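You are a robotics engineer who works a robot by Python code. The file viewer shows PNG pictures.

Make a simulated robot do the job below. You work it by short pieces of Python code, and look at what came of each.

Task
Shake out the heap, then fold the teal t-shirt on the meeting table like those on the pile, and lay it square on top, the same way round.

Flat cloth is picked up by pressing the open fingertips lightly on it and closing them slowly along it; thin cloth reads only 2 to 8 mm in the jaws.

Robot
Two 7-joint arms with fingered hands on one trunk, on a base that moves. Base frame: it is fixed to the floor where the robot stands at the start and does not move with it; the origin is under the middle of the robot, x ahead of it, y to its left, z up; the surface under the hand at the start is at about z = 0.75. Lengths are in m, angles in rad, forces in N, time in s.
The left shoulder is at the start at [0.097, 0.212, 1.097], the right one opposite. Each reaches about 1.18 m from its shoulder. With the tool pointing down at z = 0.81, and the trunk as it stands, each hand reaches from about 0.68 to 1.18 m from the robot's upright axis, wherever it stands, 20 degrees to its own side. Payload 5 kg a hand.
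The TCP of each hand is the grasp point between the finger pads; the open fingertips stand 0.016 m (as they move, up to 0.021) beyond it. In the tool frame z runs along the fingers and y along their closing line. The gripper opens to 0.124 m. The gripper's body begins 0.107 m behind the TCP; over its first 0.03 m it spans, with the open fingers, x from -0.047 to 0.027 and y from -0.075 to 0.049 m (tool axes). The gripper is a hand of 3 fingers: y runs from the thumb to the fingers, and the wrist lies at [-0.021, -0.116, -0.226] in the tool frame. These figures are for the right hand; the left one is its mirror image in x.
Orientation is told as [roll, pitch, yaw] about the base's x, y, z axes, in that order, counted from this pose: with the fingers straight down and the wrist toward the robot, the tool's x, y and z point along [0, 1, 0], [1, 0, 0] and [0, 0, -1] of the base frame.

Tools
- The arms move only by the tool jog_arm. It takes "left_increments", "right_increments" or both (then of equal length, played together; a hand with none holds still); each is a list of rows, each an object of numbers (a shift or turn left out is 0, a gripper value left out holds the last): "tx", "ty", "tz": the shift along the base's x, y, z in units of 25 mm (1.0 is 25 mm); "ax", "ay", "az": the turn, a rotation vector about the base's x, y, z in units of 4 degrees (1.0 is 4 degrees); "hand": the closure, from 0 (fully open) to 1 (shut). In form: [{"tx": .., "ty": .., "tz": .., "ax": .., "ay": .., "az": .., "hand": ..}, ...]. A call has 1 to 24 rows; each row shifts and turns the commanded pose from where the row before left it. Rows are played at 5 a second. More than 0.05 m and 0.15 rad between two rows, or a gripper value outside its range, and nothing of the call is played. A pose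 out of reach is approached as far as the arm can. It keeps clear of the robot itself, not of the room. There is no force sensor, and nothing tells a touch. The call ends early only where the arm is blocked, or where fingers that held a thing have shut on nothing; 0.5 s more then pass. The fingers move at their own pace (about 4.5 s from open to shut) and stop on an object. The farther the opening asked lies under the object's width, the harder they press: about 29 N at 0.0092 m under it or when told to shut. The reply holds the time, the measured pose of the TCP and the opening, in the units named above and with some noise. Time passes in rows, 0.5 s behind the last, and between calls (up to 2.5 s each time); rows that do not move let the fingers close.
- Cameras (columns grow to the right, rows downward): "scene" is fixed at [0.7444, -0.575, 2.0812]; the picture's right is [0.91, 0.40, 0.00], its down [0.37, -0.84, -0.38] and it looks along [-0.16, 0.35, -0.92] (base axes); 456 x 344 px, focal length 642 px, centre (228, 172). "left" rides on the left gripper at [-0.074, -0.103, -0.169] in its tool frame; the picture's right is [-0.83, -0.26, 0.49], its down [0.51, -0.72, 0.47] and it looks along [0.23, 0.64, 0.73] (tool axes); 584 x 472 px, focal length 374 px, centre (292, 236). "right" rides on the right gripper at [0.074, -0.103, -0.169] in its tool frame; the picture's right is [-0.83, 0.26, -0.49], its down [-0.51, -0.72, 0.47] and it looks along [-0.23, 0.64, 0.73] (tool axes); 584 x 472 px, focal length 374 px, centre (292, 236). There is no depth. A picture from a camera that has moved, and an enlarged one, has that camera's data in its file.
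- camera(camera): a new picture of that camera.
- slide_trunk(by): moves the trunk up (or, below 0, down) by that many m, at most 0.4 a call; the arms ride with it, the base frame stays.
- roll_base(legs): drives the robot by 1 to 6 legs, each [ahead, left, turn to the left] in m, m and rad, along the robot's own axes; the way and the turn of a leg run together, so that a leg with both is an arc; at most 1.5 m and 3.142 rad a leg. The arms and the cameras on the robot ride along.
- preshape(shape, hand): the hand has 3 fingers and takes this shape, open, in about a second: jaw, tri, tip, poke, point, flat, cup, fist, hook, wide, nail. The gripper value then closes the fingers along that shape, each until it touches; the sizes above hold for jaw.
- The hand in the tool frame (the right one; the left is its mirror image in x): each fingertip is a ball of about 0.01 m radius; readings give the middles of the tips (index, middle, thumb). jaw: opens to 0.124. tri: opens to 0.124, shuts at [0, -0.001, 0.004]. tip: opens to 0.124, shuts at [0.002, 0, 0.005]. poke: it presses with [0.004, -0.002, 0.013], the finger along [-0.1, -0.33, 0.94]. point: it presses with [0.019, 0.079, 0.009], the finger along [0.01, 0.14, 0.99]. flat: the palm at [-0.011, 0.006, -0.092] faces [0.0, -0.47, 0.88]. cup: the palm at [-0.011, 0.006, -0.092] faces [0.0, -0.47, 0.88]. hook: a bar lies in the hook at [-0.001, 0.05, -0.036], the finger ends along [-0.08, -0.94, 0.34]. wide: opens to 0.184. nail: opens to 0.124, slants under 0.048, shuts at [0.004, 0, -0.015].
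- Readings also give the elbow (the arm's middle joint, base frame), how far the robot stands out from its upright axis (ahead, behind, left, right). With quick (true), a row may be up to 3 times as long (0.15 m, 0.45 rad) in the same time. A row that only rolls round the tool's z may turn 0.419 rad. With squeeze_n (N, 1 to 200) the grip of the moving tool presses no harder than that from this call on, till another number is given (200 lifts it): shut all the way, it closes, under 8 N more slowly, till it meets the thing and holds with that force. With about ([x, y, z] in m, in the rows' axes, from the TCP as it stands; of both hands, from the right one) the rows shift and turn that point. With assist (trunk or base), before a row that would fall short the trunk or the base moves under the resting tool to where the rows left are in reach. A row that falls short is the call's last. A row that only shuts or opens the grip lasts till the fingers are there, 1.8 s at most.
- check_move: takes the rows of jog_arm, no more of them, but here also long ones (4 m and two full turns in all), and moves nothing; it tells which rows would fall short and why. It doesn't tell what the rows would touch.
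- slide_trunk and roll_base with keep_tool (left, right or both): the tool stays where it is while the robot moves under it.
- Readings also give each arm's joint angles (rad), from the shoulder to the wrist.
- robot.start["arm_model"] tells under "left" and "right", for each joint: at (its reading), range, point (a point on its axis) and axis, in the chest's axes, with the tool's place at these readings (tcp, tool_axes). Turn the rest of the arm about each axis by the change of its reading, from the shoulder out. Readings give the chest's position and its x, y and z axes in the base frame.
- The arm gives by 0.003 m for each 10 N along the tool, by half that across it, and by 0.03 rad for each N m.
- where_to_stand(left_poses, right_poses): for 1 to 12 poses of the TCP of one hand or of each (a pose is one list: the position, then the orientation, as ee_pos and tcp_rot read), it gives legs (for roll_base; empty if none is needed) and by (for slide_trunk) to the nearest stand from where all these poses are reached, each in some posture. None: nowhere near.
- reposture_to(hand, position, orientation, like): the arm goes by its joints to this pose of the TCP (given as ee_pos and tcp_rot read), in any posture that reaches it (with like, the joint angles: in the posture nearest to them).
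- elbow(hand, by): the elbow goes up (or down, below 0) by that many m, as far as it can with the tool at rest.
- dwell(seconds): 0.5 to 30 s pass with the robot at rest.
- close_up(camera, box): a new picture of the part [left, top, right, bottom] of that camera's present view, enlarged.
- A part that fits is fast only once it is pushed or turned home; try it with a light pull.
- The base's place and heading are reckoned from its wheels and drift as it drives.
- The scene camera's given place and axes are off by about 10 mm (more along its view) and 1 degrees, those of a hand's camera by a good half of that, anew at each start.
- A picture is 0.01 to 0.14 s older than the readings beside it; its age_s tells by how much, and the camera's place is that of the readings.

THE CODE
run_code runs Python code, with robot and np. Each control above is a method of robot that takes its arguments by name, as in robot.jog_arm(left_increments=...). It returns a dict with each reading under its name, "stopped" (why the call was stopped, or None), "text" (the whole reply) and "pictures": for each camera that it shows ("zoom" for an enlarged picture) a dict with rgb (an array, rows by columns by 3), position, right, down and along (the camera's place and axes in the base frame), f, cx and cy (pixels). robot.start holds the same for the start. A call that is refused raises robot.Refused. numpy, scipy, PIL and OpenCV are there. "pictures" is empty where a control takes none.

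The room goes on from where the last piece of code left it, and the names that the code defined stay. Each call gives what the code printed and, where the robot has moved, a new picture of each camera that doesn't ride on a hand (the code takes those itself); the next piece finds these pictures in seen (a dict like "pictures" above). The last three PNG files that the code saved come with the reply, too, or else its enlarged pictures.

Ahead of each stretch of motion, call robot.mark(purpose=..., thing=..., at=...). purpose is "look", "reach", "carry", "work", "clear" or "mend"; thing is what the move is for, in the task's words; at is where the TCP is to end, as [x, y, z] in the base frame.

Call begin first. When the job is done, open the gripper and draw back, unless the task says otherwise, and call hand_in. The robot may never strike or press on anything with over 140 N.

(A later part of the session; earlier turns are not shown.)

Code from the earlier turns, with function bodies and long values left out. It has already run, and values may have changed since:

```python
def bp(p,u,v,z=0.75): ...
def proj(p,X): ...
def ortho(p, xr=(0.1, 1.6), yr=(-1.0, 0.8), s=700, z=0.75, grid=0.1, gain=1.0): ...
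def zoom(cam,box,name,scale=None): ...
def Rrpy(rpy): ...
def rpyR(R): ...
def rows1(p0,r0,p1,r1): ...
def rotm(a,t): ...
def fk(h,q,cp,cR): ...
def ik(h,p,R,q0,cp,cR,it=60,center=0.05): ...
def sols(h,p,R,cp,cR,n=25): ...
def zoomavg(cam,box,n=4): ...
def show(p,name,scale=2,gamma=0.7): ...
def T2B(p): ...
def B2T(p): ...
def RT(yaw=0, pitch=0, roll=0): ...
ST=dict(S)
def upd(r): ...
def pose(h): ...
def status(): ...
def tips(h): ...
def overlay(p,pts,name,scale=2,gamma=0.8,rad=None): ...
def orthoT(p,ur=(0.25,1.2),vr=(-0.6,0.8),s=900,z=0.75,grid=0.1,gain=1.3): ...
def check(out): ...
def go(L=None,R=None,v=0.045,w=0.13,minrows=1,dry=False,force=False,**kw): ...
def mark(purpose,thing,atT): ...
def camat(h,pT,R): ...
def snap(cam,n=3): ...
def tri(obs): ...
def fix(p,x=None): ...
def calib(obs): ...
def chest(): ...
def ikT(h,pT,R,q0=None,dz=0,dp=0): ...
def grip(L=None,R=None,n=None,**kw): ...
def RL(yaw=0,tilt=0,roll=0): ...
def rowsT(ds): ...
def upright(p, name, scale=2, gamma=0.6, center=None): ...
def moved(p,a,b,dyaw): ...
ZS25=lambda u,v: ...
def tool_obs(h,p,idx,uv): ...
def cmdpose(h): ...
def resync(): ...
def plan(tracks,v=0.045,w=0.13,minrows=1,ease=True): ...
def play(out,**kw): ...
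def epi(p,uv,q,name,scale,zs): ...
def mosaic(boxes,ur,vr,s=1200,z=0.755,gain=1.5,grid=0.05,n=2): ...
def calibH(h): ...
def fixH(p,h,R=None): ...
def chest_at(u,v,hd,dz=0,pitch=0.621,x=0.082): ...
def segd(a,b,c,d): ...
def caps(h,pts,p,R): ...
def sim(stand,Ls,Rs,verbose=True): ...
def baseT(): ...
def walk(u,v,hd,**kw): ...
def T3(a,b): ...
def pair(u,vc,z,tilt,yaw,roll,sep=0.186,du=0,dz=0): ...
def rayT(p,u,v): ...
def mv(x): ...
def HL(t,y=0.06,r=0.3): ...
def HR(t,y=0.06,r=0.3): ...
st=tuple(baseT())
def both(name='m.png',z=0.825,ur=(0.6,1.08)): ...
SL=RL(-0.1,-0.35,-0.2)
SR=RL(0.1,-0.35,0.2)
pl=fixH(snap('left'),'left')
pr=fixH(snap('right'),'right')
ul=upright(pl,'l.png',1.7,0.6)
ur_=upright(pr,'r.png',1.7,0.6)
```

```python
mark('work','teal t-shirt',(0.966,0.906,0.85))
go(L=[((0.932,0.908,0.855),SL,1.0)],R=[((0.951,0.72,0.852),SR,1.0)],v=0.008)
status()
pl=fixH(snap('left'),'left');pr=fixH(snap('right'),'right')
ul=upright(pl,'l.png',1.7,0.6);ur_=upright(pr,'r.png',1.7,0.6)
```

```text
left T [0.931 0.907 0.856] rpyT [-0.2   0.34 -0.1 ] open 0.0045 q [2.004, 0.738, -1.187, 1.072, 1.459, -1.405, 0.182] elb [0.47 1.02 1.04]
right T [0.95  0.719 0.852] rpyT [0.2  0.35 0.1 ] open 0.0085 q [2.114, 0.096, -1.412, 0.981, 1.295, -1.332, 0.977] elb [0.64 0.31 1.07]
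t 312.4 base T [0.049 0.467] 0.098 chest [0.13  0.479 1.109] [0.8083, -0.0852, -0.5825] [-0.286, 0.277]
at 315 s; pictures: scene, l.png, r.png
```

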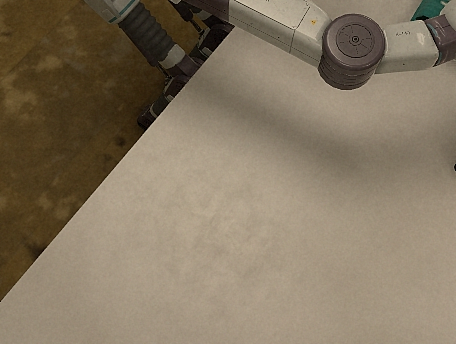

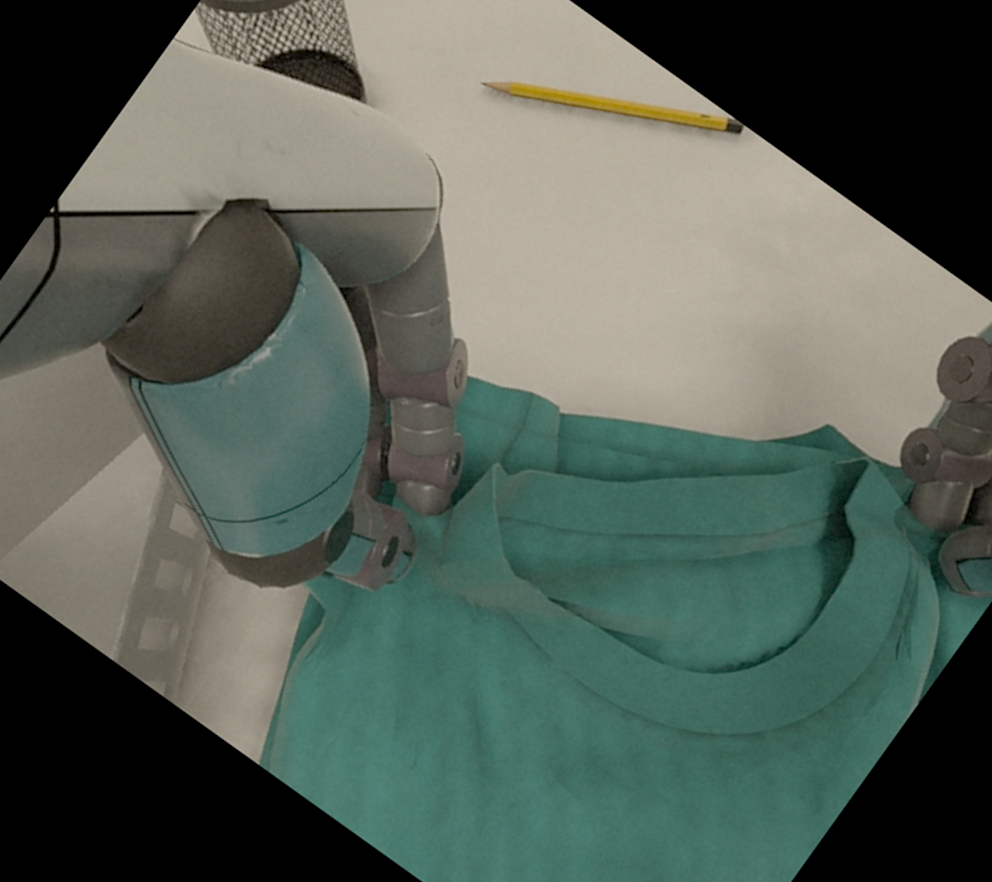

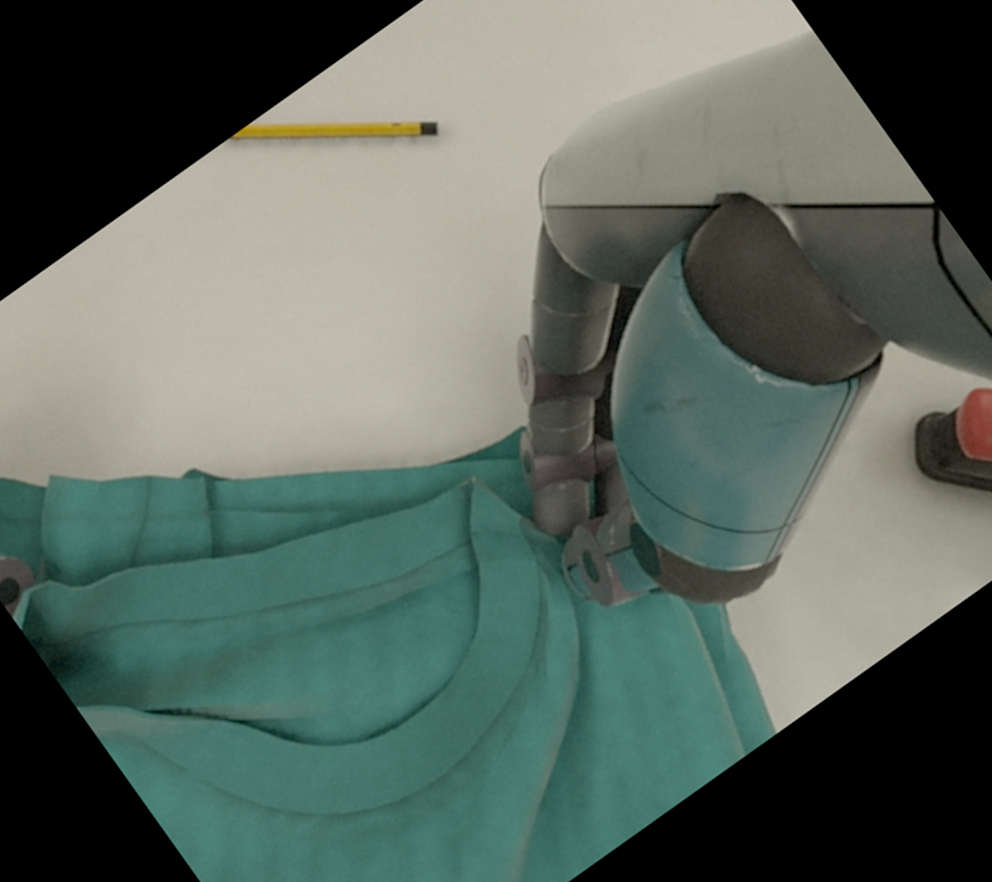

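```python
go(L=[((0.952,0.904,0.866),SL,1.0),((0.969,0.901,0.856),SL,1.0)],R=[((0.963,0.712,0.86),SR,1.0),((0.975,0.706,0.848),SR,1.0)],v=0.007)
status()
pl=fixH(snap('left'),'left');pr=fixH(snap('right'),'right')
ul=upright(pl,'l.png',1.7,0.6);ur_=upright(pr,'r.png',1.7,0.6)
pz=fix(zoomavg('scene',[376,0,456,60],2));show(pz,'z3.png',2,0.55)
```

```text
left T [0.968 0.901 0.856] rpyT [-0.2   0.34 -0.1 ] open 0.0045 q [2.042, 0.639, -1.206, 0.895, 1.461, -1.396, 0.11] elb [0.5  0.99 1.05]
right T [0.974 0.706 0.849] rpyT [0.2  0.35 0.1 ] open 0.0085 q [2.11, 0.08, -1.396, 0.892, 1.299, -1.319, 0.902] elb [0.64 0.31 1.06]
t 317.6 base T [0.049 0.467] 0.098 chest [0.13  0.479 1.109] [0.8084, -0.0851, -0.5824] [-0.286, 0.277]
at 319 s; pictures: scene, l.png, r.png, z3.png
```

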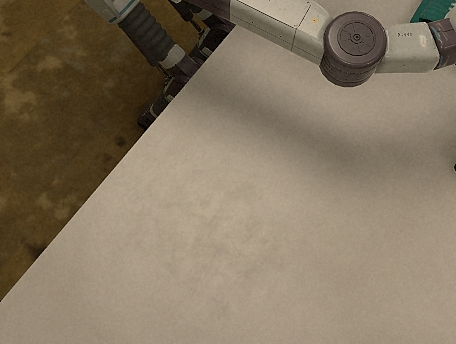

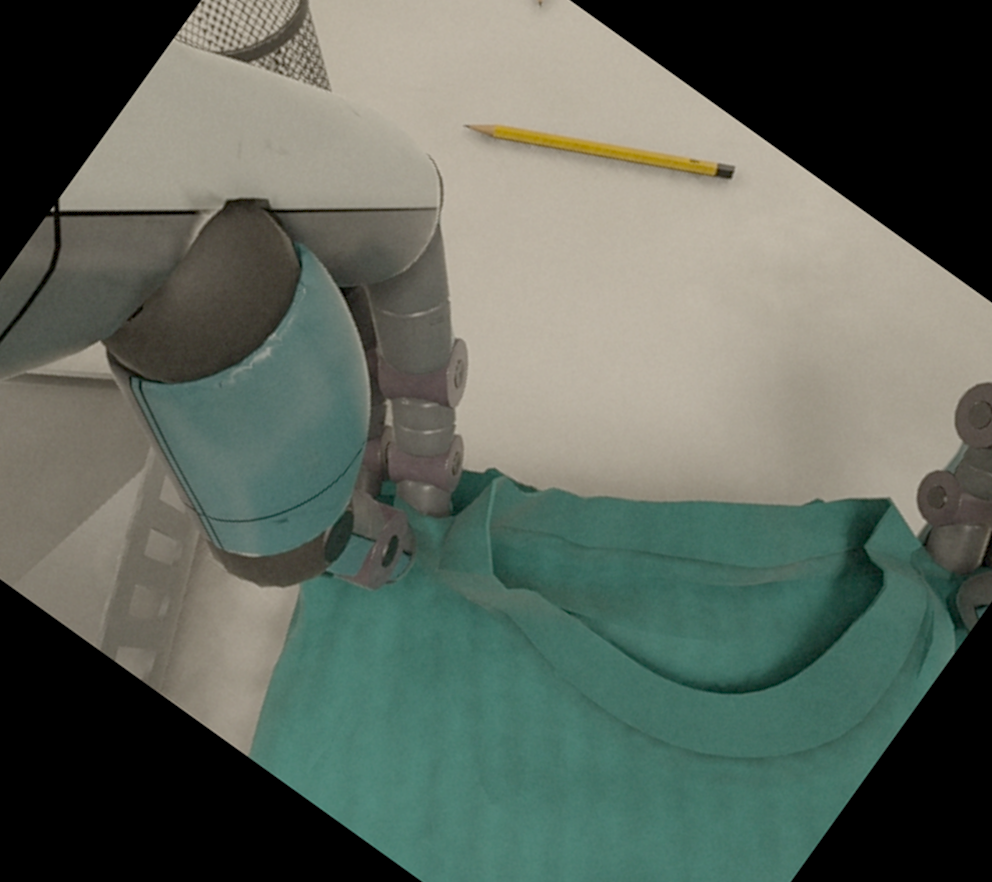

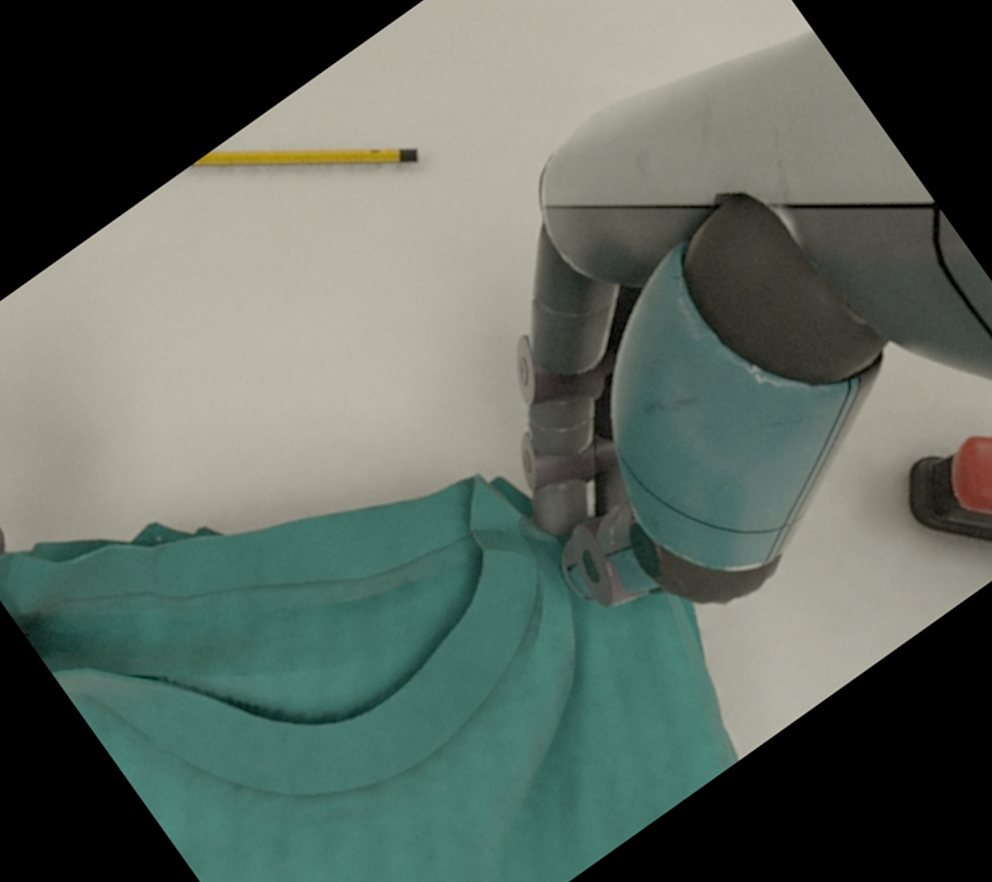

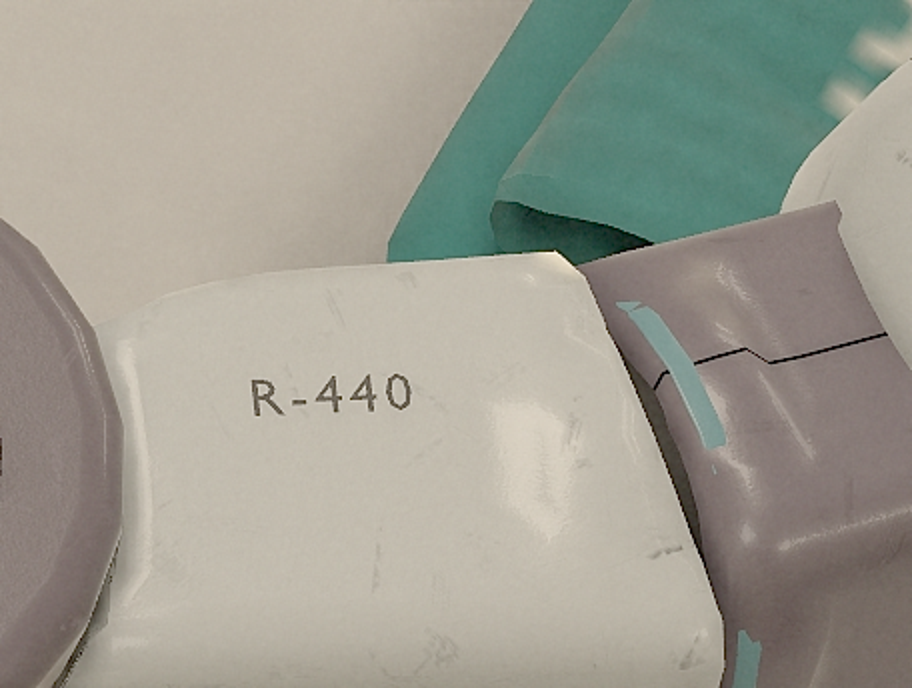

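```python
go(L=[((0.969,0.902,0.836),SL,1.0)],R=[((0.974,0.704,0.828),SR,1.0)],v=0.008)
mark('clear','teal t-shirt',(0.74,0.95,1.05))
go(L=[((0.978,0.902,0.84),SL,0.7)],R=[((0.983,0.704,0.832),SR,0.7)],v=0.012,minrows=8)
go(L=[((0.986,0.903,0.865),RL(-0.1,-0.33,-0.2),0.66),((0.97,0.91,0.93),RL(-0.08,-0.3,-0.24),0.6),((0.87,0.93,1.01),HL(-0.28),0.45),((0.74,0.95,1.05),HL(-0.25),0.25)],
   R=[((0.99,0.703,0.858),RL(0.1,-0.33,0.2),0.66),((0.975,0.695,0.925),RL(0.08,-0.3,0.24),0.6),((0.87,0.67,1.01),HR(-0.28),0.45),((0.74,0.65,1.05),HR(-0.25),0.25)],v=0.025)
status()
pl=fixH(snap('left'),'left');pr=fixH(snap('right'),'right')
ul=upright(pl,'l.png',1.7,0.6);ur_=upright(pr,'r.png',1.7,0.6);both()
```

```text
left T [0.739 0.949 1.051] rpyT [-0.3   0.25 -0.06] open 0.092 q [2.101, 1.178, -1.047, 1.632, 1.676, -1.545, 0.443] elb [0.29 1.14 1.1 ]
right T [0.739 0.649 1.051] rpyT [0.3  0.25 0.07] open 0.093 q [2.285, 0.447, -1.281, 1.827, 1.367, -1.557, 1.534] elb [0.63 0.14 1.15]
t 327.2 base T [0.049 0.467] 0.098 chest [0.13  0.479 1.108] [0.808, -0.0851, -0.583] [-0.286, 0.277]
at 327 s; pictures: scene, l.png, r.png, m.png
```

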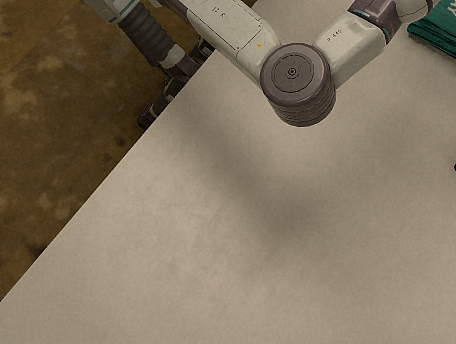

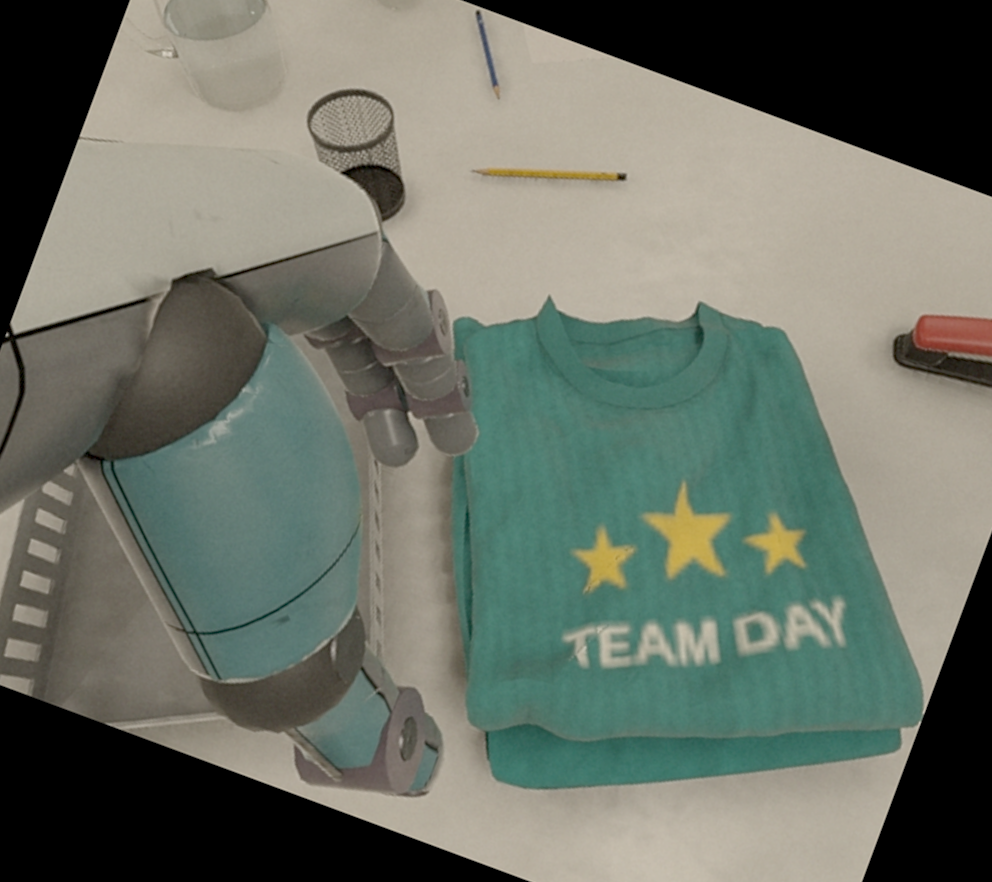

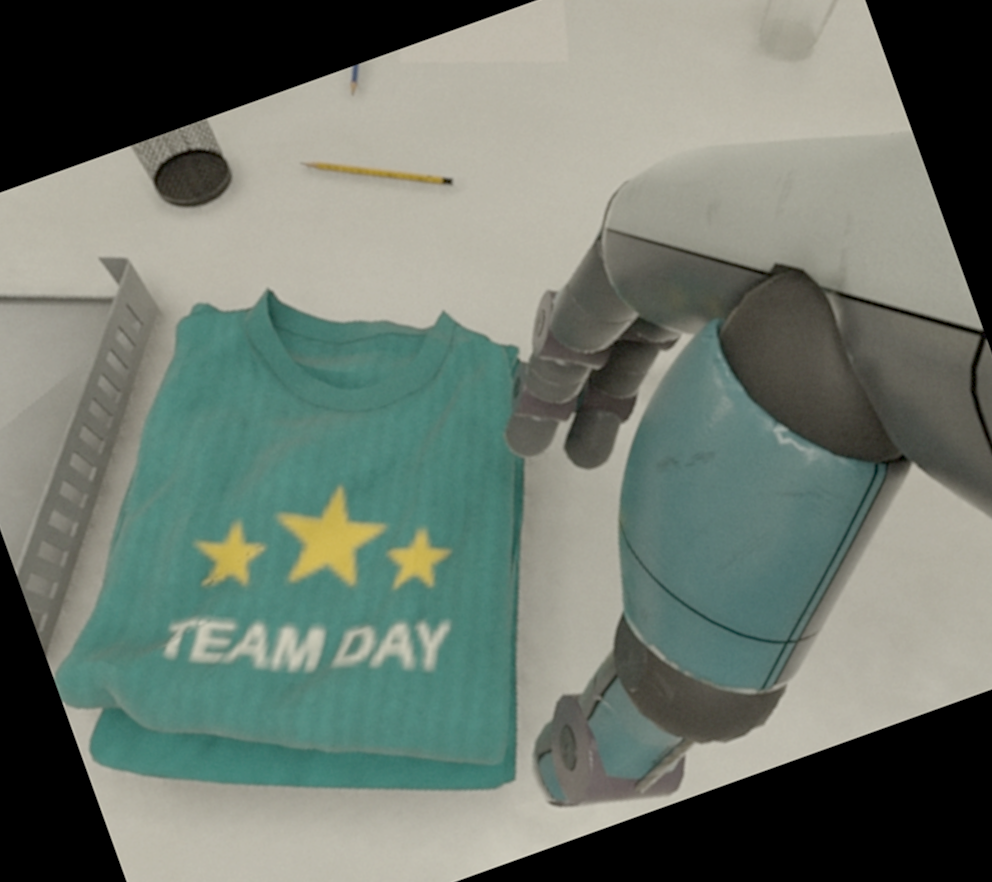

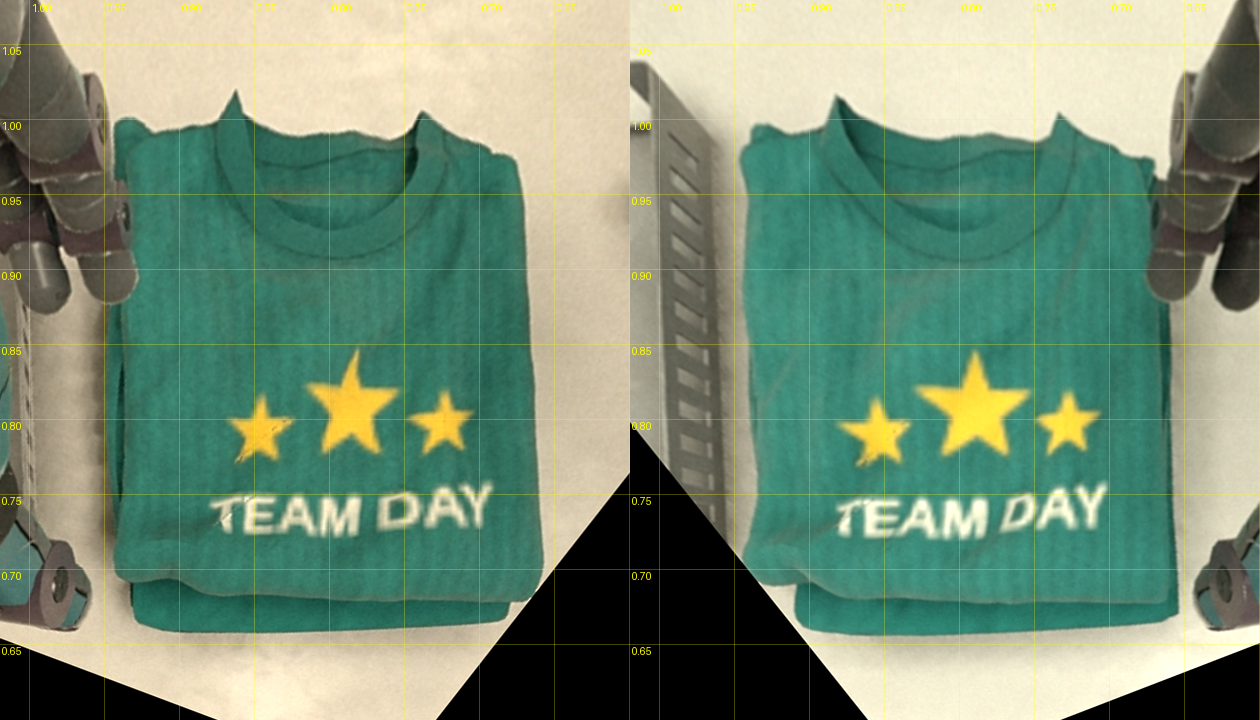

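```python
for nm,a,b in [('neck L',(550,294),(268,289)),('neck R',(699,301),(444,311)),('star top',(684,478),(340,484)),('L star',(604,562),(230,553)),('R star',(775,541),(419,559)),('fold L',(470,718),(62,692)),('fold R',(918,722),(503,760)),('pile near L',(497,780),(95,756)),('pile near R',(899,748),(502,784)),('hem corner L',(458,318),(196,304)),('pencil tip',(472,171),(300,164))]:
    print(nm,tri([(ul,a),(ur_,b)])[0])
print(ikT('left',np.array([0.64,0.86,1.1]),HL(-0.25),q0=np.array(ST['left_joint angles'])))
mark('clear','teal t-shirt',(0.64,0.86,1.1))
go(L=[((0.64,0.86,1.1),HL(-0.25),0.0)],R=[((0.66,0.56,1.1),HR(-0.2),0.0)],v=0.025,minrows=7)
status()
pl=fixH(snap('left'),'left');pr=fixH(snap('right'),'right')
ul=upright(pl,'l.png',1.7,0.6);ur_=upright(pr,'r.png',1.7,0.6)
pz=fix(zoomavg('scene',[376,0,456,60],3));show(pz,'z3.png',2,0.55)
```

```text
neck L [0.994 0.867 0.856]
neck R [1.012 0.735 0.816]
star top [0.843 0.786 0.84 ]
L star [0.788 0.85  0.839]
R star [0.798 0.727 0.826]
fold L [0.699 0.942 0.817]
fold R [0.681 0.662 0.816]
pile near L [0.663 0.927 0.784]
pile near R [0.666 0.661 0.785]
hem corner L [1.    0.94  0.823]
pencil tip [1.237 0.92  0.761]
(array([ 2.17,  1.26, -1.01,  1.95,  1.76, -1.6 ,  0.71]), np.float64(0.0), np.float64(0.41), array([0.26, 1.15, 1.11]))
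left T [0.639 0.86  1.1  ] rpyT [-0.3   0.25 -0.06] open 0.124 q [2.168, 1.26, -1.005, 1.951, 1.761, -1.597, 0.716] elb [0.26 1.15 1.11]
right T [0.66  0.559 1.101] rpyT [0.3  0.2  0.06] open 0.1177 q [2.353, 0.635, -1.201, 2.093, 1.473, -1.634, 1.62] elb [0.59 0.05 1.17]
t 329.2 base T [0.049 0.467] 0.098 chest [0.13  0.479 1.109] [0.8083, -0.0852, -0.5826] [-0.286, 0.277]
at 333 s; pictures: scene, l.png, r.png, z3.png
```

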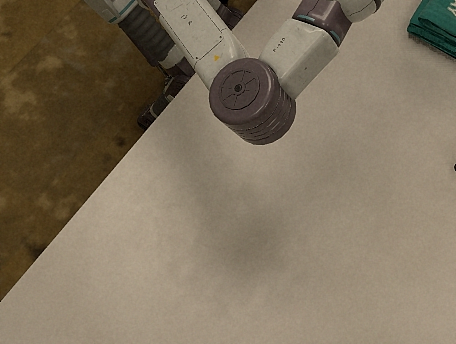

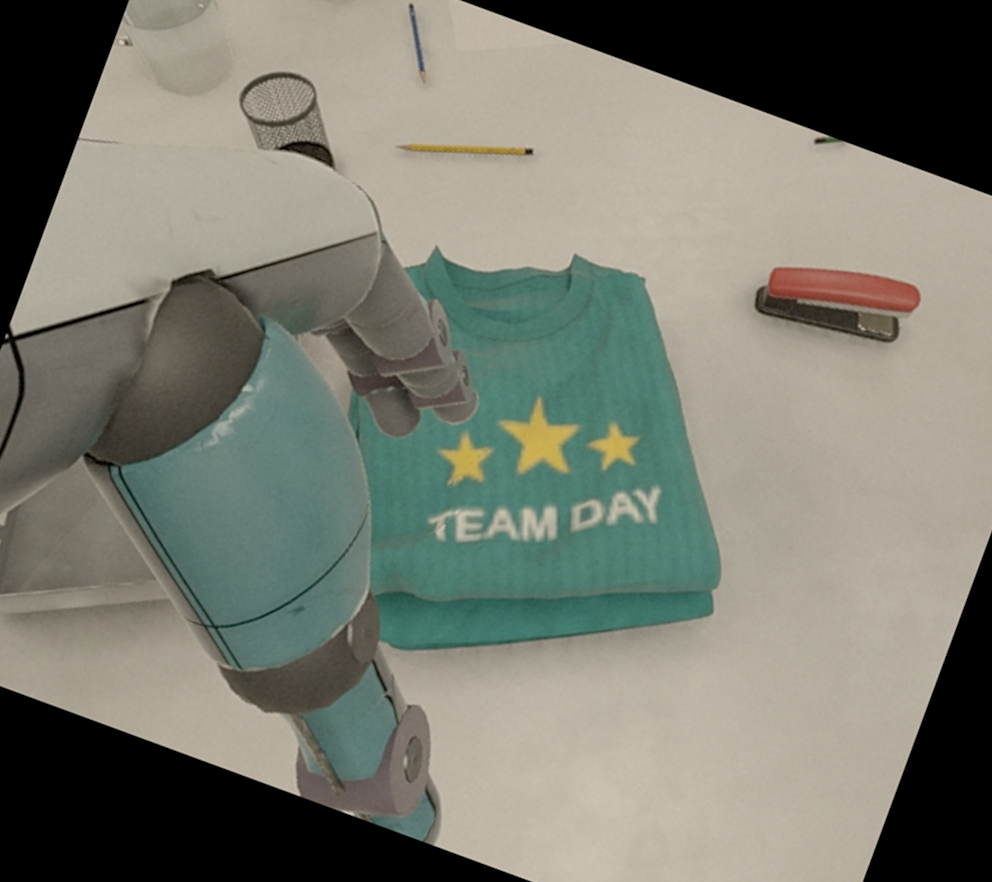

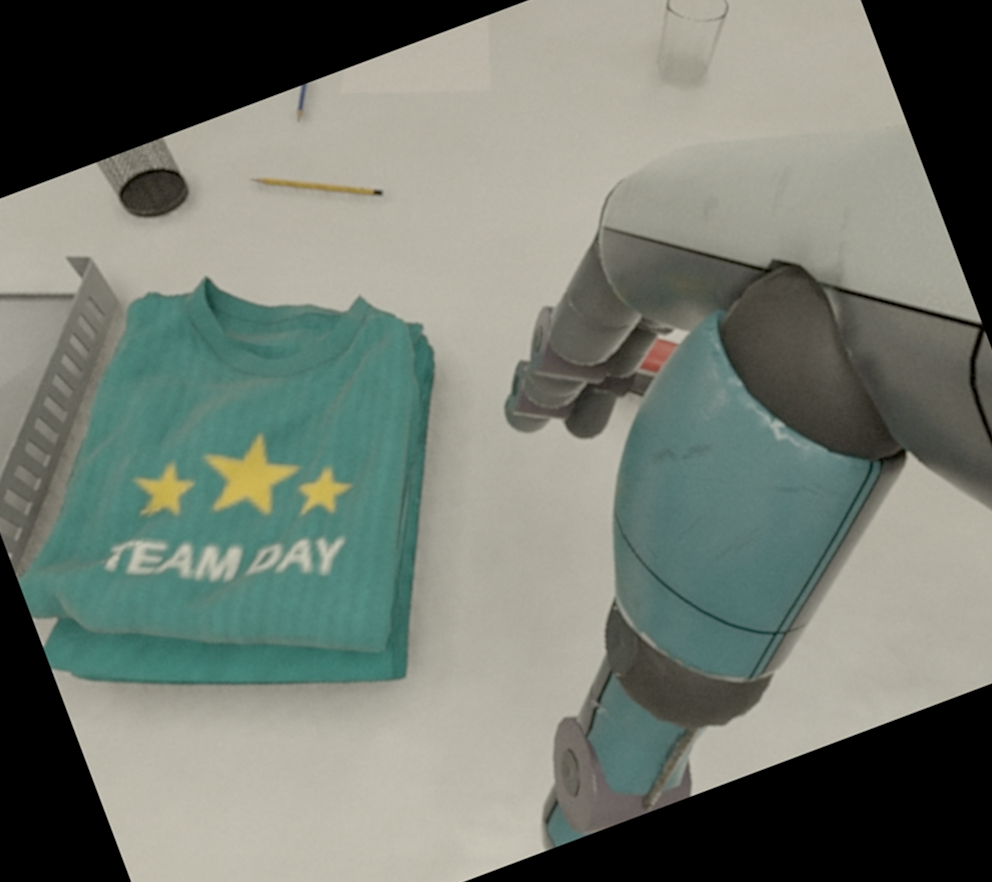

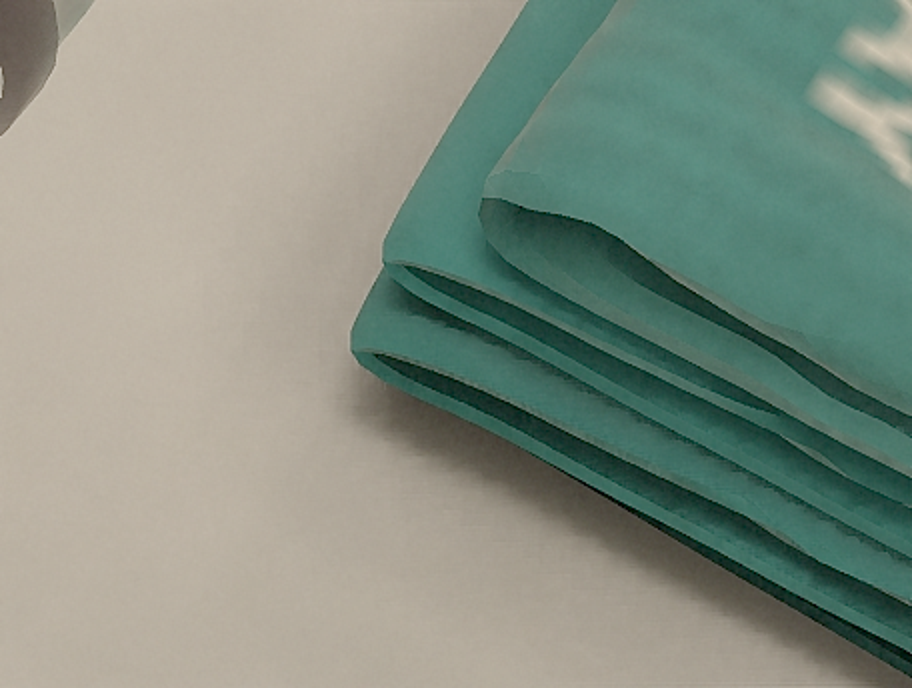

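Request:
hand_in()

```text
Handed in.
```

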